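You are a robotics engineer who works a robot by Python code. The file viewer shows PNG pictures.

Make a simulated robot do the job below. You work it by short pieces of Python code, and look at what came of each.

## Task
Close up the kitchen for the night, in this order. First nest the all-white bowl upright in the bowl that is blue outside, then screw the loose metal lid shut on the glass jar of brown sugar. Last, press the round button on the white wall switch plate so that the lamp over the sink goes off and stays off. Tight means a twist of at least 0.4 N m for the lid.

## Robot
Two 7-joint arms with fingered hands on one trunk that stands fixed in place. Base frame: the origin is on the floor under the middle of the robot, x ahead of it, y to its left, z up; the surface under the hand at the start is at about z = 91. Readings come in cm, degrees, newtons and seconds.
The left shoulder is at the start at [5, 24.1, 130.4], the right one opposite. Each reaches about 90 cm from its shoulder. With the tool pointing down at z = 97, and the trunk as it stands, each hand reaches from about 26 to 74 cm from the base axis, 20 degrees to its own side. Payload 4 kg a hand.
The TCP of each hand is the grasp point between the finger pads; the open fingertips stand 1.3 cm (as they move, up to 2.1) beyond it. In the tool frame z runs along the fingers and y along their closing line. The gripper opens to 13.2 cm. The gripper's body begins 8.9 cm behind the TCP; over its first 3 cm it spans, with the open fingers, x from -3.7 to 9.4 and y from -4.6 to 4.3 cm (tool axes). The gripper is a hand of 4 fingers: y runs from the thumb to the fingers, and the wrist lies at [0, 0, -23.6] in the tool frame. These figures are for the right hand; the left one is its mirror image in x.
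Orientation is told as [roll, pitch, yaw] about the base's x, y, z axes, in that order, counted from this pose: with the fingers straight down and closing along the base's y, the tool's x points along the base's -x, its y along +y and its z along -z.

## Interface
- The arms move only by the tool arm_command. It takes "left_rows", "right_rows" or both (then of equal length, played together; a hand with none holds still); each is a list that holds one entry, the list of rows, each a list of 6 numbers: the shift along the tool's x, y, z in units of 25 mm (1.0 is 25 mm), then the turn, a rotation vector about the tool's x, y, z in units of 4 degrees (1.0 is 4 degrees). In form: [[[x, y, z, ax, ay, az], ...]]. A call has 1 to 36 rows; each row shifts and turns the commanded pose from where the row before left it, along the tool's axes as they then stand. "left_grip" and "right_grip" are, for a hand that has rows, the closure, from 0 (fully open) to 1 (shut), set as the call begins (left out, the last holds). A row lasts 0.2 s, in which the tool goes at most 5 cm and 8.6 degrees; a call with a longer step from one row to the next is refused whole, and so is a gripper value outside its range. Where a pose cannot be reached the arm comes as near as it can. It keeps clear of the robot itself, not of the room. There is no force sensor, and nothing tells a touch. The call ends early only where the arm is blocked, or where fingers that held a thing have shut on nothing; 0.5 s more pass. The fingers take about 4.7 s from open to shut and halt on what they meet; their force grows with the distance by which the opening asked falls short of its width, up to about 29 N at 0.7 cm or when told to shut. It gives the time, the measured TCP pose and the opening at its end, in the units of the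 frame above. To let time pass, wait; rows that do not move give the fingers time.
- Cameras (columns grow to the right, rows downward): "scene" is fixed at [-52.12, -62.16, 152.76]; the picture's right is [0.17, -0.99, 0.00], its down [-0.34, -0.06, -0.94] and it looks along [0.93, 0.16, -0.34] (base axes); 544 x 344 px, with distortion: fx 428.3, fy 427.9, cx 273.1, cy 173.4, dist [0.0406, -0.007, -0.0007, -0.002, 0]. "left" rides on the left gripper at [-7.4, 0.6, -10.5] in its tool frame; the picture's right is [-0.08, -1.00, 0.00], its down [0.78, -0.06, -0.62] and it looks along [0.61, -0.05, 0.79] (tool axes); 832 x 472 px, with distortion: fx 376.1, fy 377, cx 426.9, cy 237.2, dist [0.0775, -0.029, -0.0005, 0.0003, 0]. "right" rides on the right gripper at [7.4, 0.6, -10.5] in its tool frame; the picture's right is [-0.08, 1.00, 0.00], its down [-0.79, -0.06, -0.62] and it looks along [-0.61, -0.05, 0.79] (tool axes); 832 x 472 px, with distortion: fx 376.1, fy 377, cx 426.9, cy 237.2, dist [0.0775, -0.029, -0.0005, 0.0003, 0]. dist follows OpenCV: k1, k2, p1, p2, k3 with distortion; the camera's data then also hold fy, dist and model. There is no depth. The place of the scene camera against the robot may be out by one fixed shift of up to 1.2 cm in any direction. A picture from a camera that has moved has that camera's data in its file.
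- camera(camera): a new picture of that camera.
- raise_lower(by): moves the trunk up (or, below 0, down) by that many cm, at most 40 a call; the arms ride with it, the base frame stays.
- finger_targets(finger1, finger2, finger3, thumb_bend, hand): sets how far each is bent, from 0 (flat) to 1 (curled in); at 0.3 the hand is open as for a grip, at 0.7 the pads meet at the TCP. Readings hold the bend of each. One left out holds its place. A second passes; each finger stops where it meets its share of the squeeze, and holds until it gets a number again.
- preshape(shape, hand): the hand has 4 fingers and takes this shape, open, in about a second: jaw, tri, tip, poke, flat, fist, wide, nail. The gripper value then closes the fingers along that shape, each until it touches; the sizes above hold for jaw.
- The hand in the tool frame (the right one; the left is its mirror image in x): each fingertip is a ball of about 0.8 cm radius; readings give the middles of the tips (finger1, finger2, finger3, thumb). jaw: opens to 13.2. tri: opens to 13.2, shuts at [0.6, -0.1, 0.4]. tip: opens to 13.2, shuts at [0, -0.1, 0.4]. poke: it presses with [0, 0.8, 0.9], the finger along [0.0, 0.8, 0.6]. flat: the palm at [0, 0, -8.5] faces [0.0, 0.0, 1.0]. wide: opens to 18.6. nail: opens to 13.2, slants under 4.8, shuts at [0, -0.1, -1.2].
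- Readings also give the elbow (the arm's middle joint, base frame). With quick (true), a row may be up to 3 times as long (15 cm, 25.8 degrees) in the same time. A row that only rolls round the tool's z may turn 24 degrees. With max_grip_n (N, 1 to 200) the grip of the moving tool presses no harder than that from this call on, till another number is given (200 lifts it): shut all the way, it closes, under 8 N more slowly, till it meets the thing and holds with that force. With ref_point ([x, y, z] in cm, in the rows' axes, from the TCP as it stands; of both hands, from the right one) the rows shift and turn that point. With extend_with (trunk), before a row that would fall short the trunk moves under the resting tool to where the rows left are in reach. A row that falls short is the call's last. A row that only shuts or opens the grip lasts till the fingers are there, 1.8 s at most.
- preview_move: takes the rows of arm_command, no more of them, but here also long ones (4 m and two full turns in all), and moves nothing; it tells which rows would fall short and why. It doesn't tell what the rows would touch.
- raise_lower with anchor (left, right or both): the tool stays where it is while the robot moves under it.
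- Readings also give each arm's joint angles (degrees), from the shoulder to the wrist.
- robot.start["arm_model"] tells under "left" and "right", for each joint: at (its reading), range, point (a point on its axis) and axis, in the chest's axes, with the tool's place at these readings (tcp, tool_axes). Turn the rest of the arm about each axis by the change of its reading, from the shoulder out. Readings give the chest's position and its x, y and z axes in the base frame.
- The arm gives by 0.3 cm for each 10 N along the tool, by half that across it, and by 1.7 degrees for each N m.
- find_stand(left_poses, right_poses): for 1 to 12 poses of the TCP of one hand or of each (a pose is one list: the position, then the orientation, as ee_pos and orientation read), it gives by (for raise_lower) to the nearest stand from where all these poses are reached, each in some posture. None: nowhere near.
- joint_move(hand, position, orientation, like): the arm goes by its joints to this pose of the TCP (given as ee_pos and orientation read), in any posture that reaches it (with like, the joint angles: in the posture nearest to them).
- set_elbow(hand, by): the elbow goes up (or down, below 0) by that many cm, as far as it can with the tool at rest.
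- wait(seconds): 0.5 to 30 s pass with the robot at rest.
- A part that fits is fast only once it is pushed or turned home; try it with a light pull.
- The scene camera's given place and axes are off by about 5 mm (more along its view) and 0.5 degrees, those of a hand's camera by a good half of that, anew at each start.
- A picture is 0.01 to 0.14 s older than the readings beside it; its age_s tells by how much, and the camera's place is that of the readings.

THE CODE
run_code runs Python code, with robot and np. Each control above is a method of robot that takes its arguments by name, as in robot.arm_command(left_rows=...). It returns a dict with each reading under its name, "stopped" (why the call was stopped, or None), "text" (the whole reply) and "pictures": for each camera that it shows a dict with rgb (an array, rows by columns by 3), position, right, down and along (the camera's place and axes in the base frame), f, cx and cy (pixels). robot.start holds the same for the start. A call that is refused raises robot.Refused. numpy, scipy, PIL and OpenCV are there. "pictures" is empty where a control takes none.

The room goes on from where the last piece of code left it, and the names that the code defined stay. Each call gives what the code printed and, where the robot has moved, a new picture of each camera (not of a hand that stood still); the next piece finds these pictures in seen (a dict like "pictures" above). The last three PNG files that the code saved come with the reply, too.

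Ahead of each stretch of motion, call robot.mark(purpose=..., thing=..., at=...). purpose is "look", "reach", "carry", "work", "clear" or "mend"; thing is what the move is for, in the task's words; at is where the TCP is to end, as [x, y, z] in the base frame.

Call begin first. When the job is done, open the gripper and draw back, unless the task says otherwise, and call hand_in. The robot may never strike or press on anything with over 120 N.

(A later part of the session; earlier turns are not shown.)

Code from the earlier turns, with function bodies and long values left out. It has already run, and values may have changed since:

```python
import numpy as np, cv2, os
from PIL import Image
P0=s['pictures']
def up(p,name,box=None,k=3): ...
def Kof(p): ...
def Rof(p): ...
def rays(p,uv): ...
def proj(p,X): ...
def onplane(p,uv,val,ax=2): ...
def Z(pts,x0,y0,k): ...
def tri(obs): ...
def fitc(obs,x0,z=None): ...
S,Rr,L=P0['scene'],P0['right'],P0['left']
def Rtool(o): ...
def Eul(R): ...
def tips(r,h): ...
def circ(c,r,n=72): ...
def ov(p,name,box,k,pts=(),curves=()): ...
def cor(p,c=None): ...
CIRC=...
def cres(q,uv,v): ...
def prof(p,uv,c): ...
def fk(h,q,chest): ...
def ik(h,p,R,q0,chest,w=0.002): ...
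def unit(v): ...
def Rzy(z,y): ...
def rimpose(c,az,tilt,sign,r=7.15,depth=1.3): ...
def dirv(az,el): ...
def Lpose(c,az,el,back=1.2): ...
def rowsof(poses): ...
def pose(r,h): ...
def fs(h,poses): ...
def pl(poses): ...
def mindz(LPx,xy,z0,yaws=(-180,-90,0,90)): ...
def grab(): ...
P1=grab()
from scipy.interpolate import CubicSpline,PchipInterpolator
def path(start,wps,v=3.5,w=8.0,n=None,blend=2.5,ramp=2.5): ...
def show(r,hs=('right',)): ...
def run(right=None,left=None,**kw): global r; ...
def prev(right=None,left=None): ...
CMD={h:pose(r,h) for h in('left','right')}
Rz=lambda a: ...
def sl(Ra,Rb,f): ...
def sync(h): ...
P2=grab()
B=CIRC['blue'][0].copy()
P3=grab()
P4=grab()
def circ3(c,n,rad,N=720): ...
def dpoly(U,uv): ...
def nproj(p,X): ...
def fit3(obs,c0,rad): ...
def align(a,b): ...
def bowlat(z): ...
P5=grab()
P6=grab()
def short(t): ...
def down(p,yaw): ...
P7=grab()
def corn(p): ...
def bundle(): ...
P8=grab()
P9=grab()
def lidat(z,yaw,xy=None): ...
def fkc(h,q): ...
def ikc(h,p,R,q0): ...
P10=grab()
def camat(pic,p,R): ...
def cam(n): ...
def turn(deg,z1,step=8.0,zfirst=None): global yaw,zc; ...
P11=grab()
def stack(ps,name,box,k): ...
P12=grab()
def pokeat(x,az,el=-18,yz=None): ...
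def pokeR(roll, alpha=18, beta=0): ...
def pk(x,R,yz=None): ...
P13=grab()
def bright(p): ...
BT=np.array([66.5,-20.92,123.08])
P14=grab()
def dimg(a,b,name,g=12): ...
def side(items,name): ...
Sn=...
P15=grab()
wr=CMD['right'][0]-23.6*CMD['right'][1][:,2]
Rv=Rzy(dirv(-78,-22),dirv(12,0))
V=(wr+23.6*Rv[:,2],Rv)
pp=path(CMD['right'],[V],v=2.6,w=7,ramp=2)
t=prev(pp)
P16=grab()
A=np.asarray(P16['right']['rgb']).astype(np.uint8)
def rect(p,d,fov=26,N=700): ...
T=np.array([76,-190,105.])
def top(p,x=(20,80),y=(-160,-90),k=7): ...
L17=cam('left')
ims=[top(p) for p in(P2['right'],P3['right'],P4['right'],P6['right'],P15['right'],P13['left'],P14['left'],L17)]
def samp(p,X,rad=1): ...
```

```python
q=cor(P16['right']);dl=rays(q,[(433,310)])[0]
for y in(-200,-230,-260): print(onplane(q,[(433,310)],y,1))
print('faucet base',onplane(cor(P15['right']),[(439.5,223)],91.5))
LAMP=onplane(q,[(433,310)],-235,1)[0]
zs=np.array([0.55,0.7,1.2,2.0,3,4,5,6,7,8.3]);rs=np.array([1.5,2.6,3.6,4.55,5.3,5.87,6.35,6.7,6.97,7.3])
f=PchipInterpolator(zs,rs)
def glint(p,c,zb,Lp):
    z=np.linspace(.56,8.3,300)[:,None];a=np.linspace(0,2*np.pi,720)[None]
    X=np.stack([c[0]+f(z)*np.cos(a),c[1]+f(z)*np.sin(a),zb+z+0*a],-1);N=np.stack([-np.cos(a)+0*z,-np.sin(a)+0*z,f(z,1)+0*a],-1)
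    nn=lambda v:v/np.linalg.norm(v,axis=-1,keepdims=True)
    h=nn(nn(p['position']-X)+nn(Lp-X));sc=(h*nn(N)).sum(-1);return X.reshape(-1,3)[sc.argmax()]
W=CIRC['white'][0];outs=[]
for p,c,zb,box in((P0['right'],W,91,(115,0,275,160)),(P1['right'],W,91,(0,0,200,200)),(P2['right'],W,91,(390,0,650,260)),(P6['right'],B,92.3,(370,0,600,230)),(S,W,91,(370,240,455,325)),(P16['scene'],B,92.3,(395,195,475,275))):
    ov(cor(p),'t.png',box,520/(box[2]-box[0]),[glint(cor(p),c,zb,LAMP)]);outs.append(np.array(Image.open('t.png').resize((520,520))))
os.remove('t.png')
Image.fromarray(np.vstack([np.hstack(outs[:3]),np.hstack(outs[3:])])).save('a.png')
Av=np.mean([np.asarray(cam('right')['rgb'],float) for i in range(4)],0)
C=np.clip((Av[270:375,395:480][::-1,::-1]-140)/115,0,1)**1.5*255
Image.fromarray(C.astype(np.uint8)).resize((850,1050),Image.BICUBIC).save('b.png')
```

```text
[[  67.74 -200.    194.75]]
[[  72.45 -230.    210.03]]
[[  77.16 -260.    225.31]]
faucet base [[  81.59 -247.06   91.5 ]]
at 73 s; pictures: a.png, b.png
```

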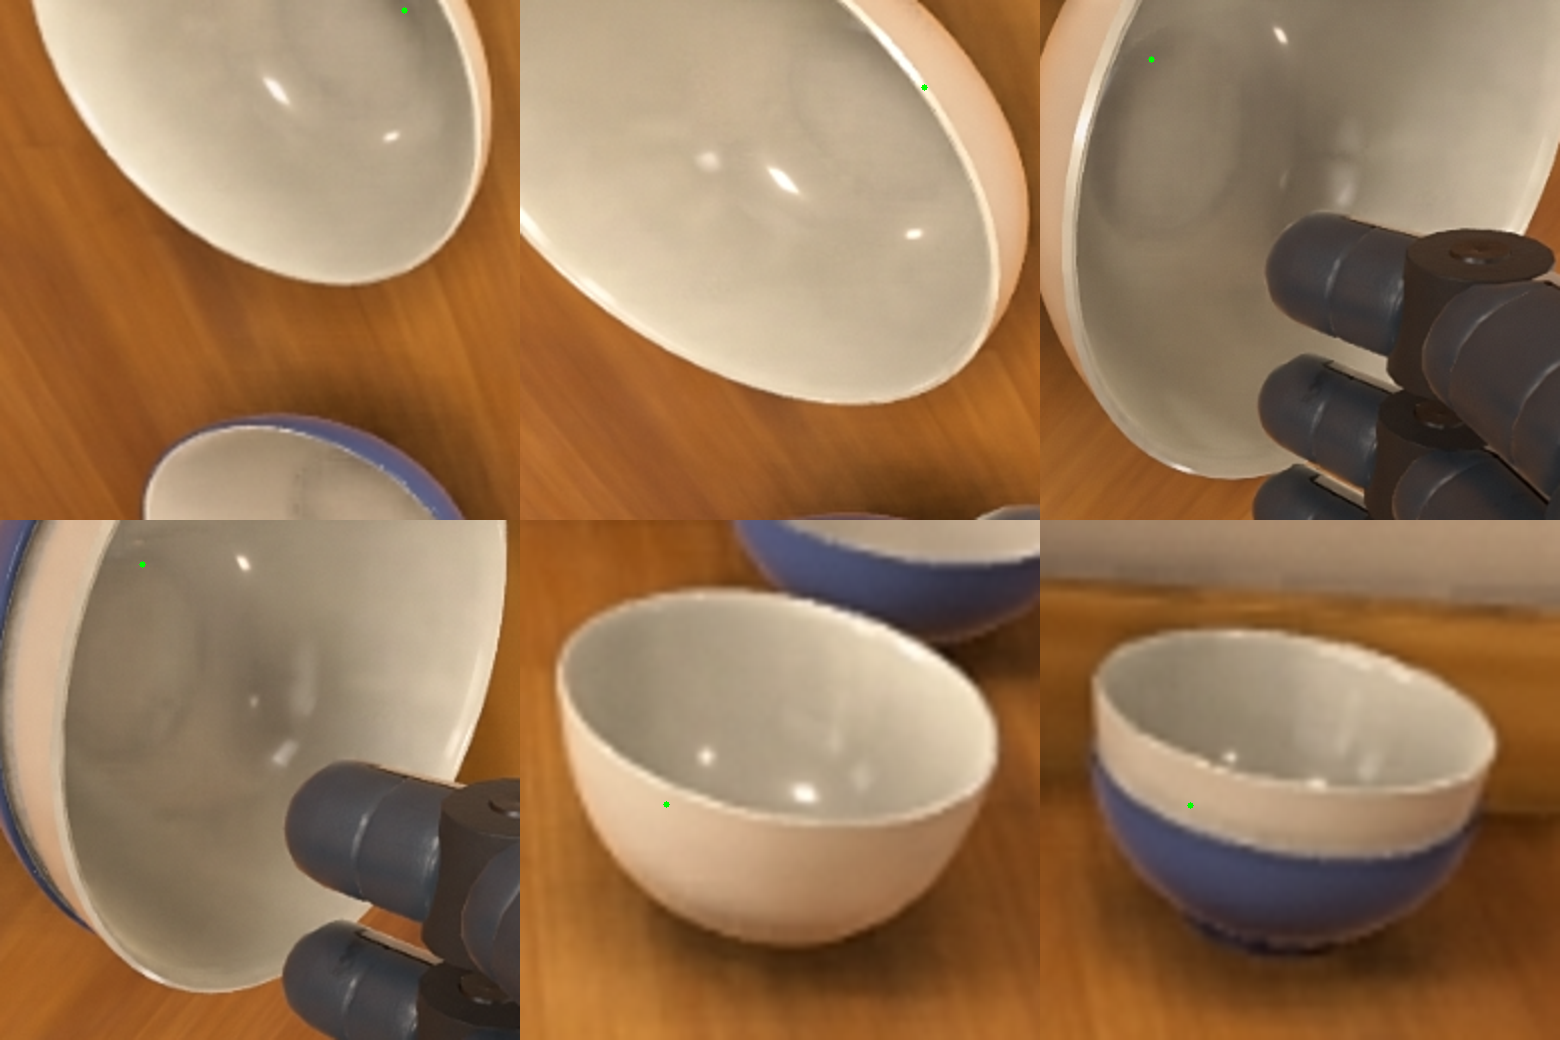

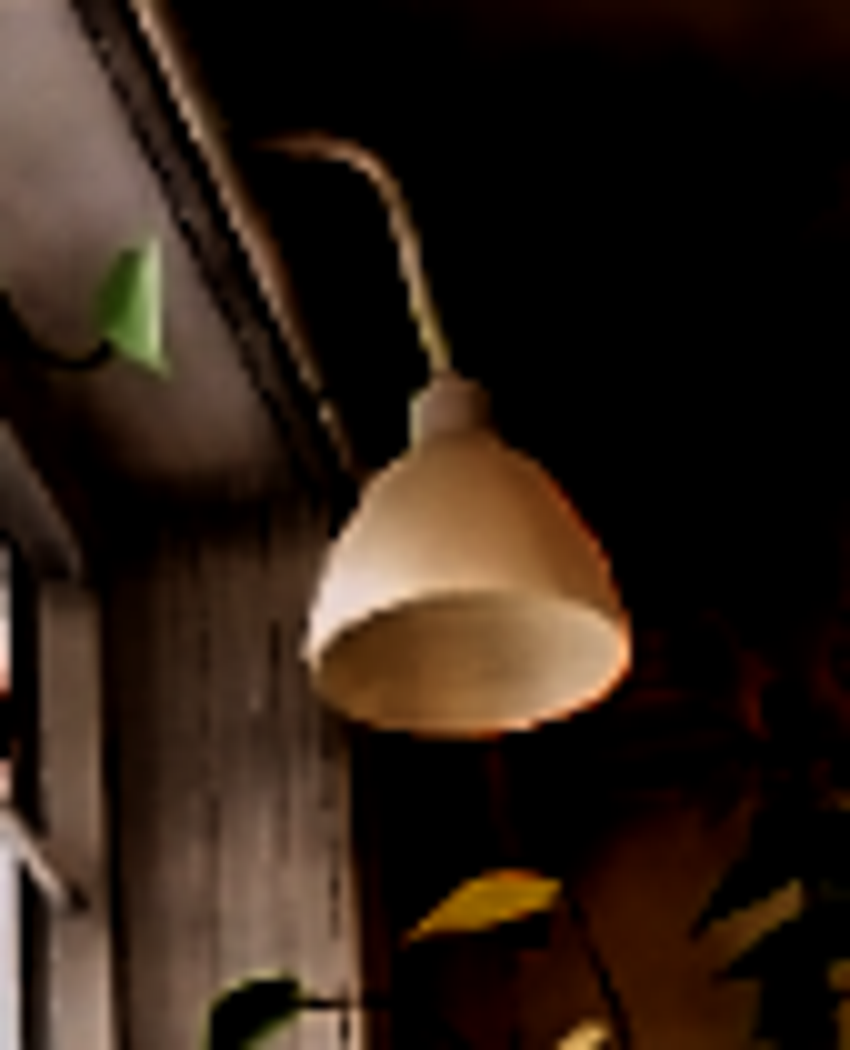

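```python
T=np.array([68,-165,95.])
ims=[rect(p,T-p['position'],fov=16,N=520) for p in(P13['left'],P14['left'],L17)]
Image.fromarray(np.hstack(ims)).save('a.png')
def wallview(p,x,k=50):
    p=cor(p);ys=np.arange(-17.5,-28,-1/k);zs=np.arange(130,119.5,-1/k);Y,Zz=np.meshgrid(ys,zs)
    uv=proj(p,np.c_[np.full(Y.size,x),Y.ravel(),Zz.ravel()]).reshape(*Y.shape,2).astype(np.float32)
    print('view slope',(BT[1:]-p['position'][1:])/(x-p['position'][0]))
    return cv2.remap(np.asarray(p['rgb']).astype(np.uint8),uv[...,0],uv[...,1],cv2.INTER_CUBIC)
im=np.hstack([wallview(p,66.9) for p in(P13['left'],P14['left'],L17)]).astype(float)
Image.fromarray(np.clip((im-150)*2.4,0,255).astype(np.uint8)).save('b.png')
```

```text
view slope [-0.39 -0.27]
view slope [-0.64 -0.44]
view slope [-0.36 -0.23]
at 73 s; pictures: a.png, b.png
```

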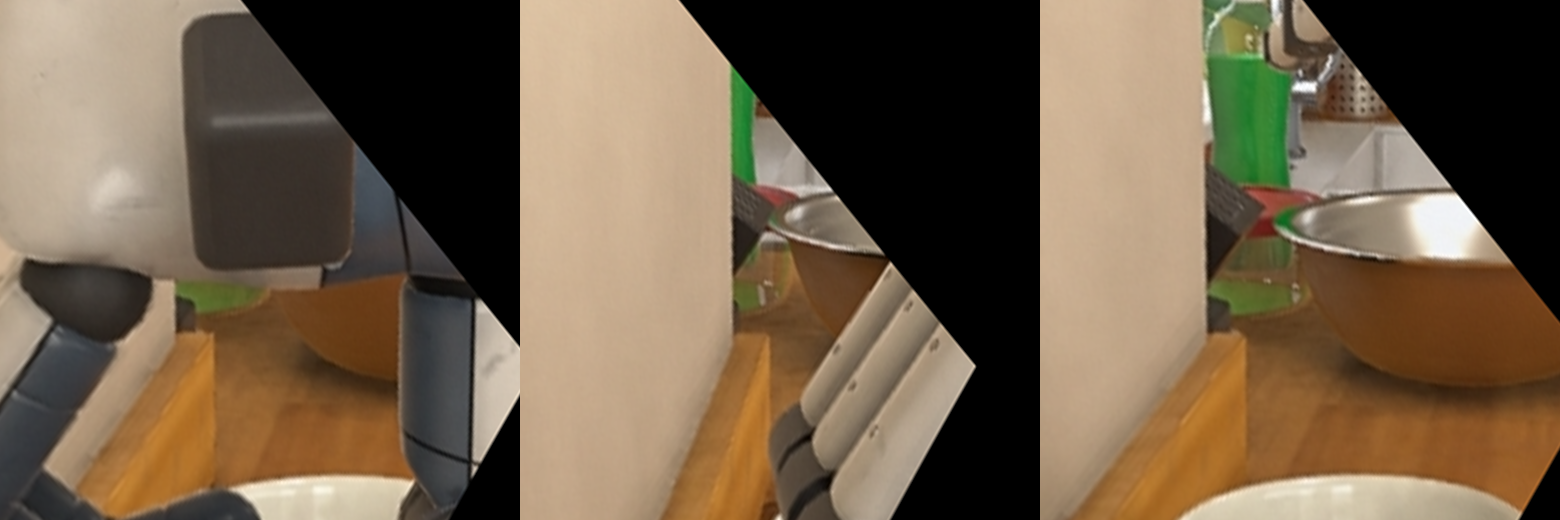

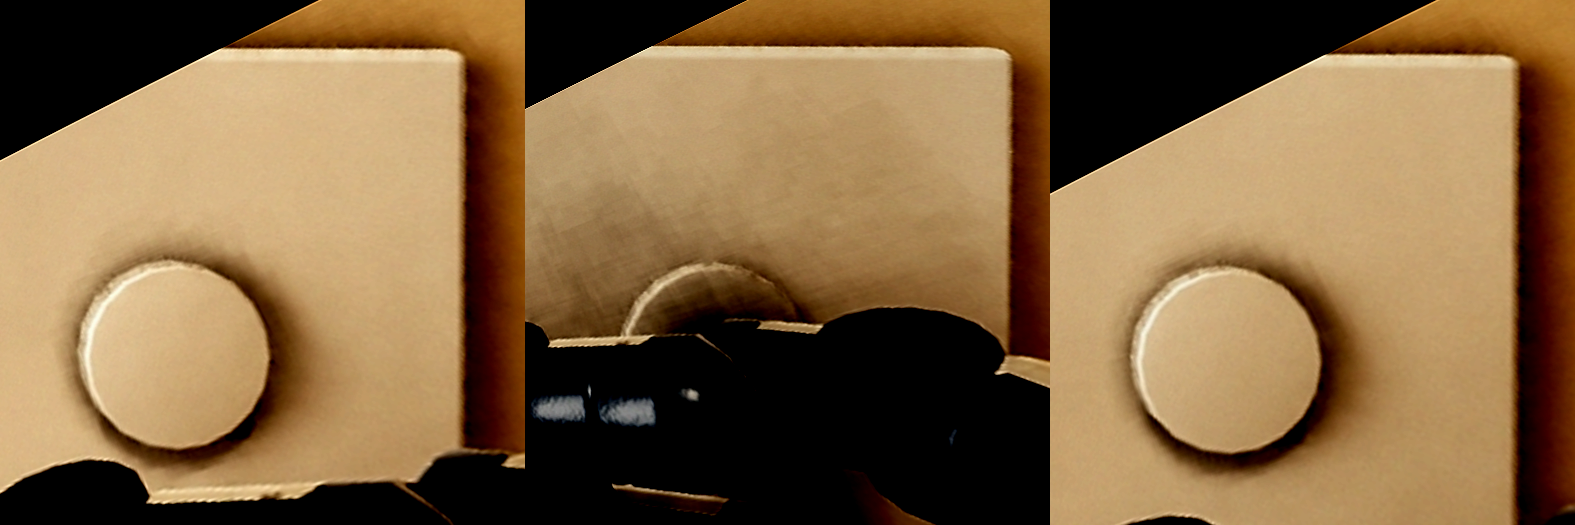

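```python
robot.mark(purpose='clear',thing='round button on the white wall switch plate',at=[float(x) for x in CMD['left'][0]])
r=robot.preshape(shape='jaw',hand='left');r=robot.wait(seconds=3);show(r,['left','right'])
Rn=cam('right');Sn=cam('scene')
for p in(P16['right'],Rn):
    a=np.asarray(p['rgb'],float);print(a[305:326,425:442].mean((0,1)),a[200:280,270:310].mean((0,1)))
side([(S,(235,180,485,330),3),(Sn,(235,180,485,330),3)],'a.png')
```

```text
t 77.0 stopped None chest [10.99, -0.1, 110.37]
left [ 55.7  -20.8  122.94] [-111.7, -65.1, 89.5] err [ 0.03 -0.   -0.08] [ 0.1   0.13 -0.23] 
  w 13.17 [0.3, 0.3, 0.3, 0.28] [[-2.26, 7.51, 0.44], [-0.02, 7.4, 0.49], [2.28, 7.38, 0.48], [0.06, -7.57, 0.37]] 
  q [98.5, -13.0, 112.0, 108.8, -13.3, 94.6, -3.5] elbow [45.32, 13.66, 105.55]
right [ 47.57 -69.95 125.  ] [0.0, -68.0, -78.1] err [ 0.05 -0.15 -0.05] [-0.  -0.  -0.1] 
  w 13.19 [0.3, 0.3, 0.3, 0.3] [[2.34, 7.38, 0.42], [0.04, 7.39, 0.47], [-2.26, 7.39, 0.5], [0.04, -7.6, 0.34]] 
  q [154.3, -16.4, -80.9, 103.6, -123.6, 18.3, 78.2] elbow [36.32, -17.24, 134.09]
[234.39 217.14 197.65] [203.   177.16 151.72]
[221.53 204.75 186.55] [191.64 167.18 143.11]
at 77 s; pictures: scene, left, a.png
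```

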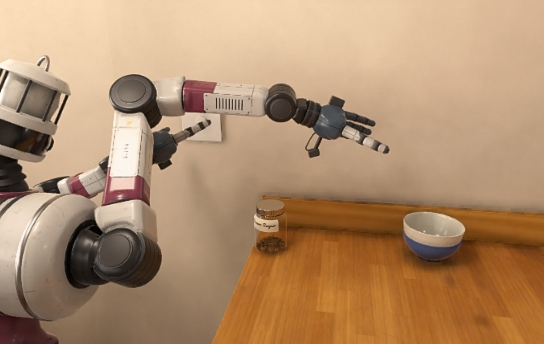

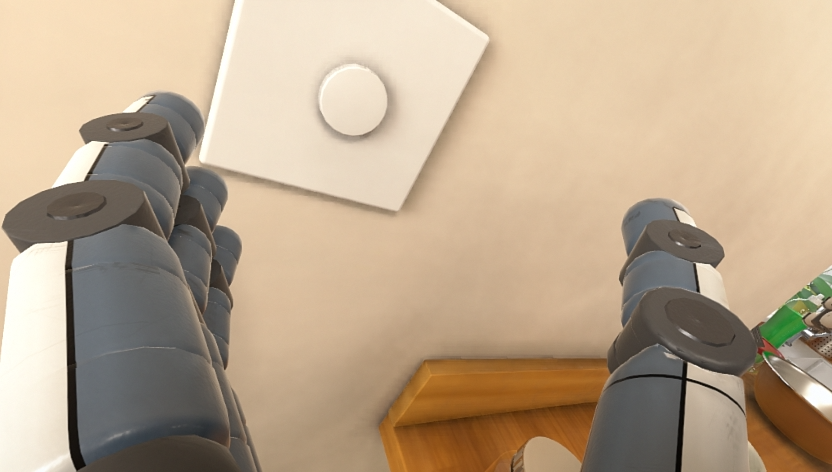

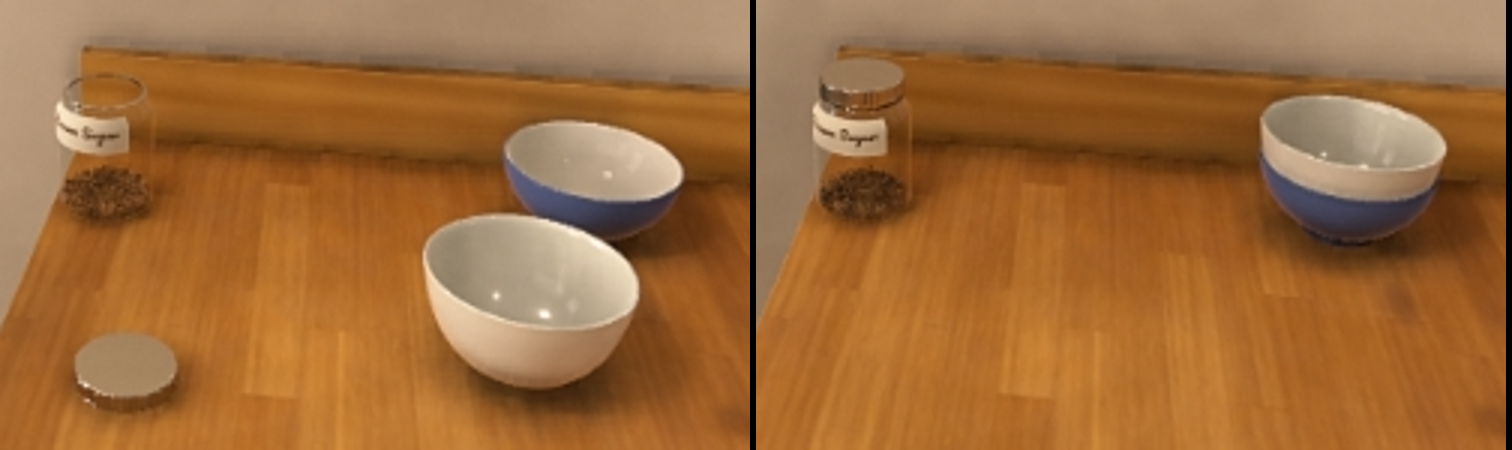

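Request:
hand_in()

```text
Handed in.
```

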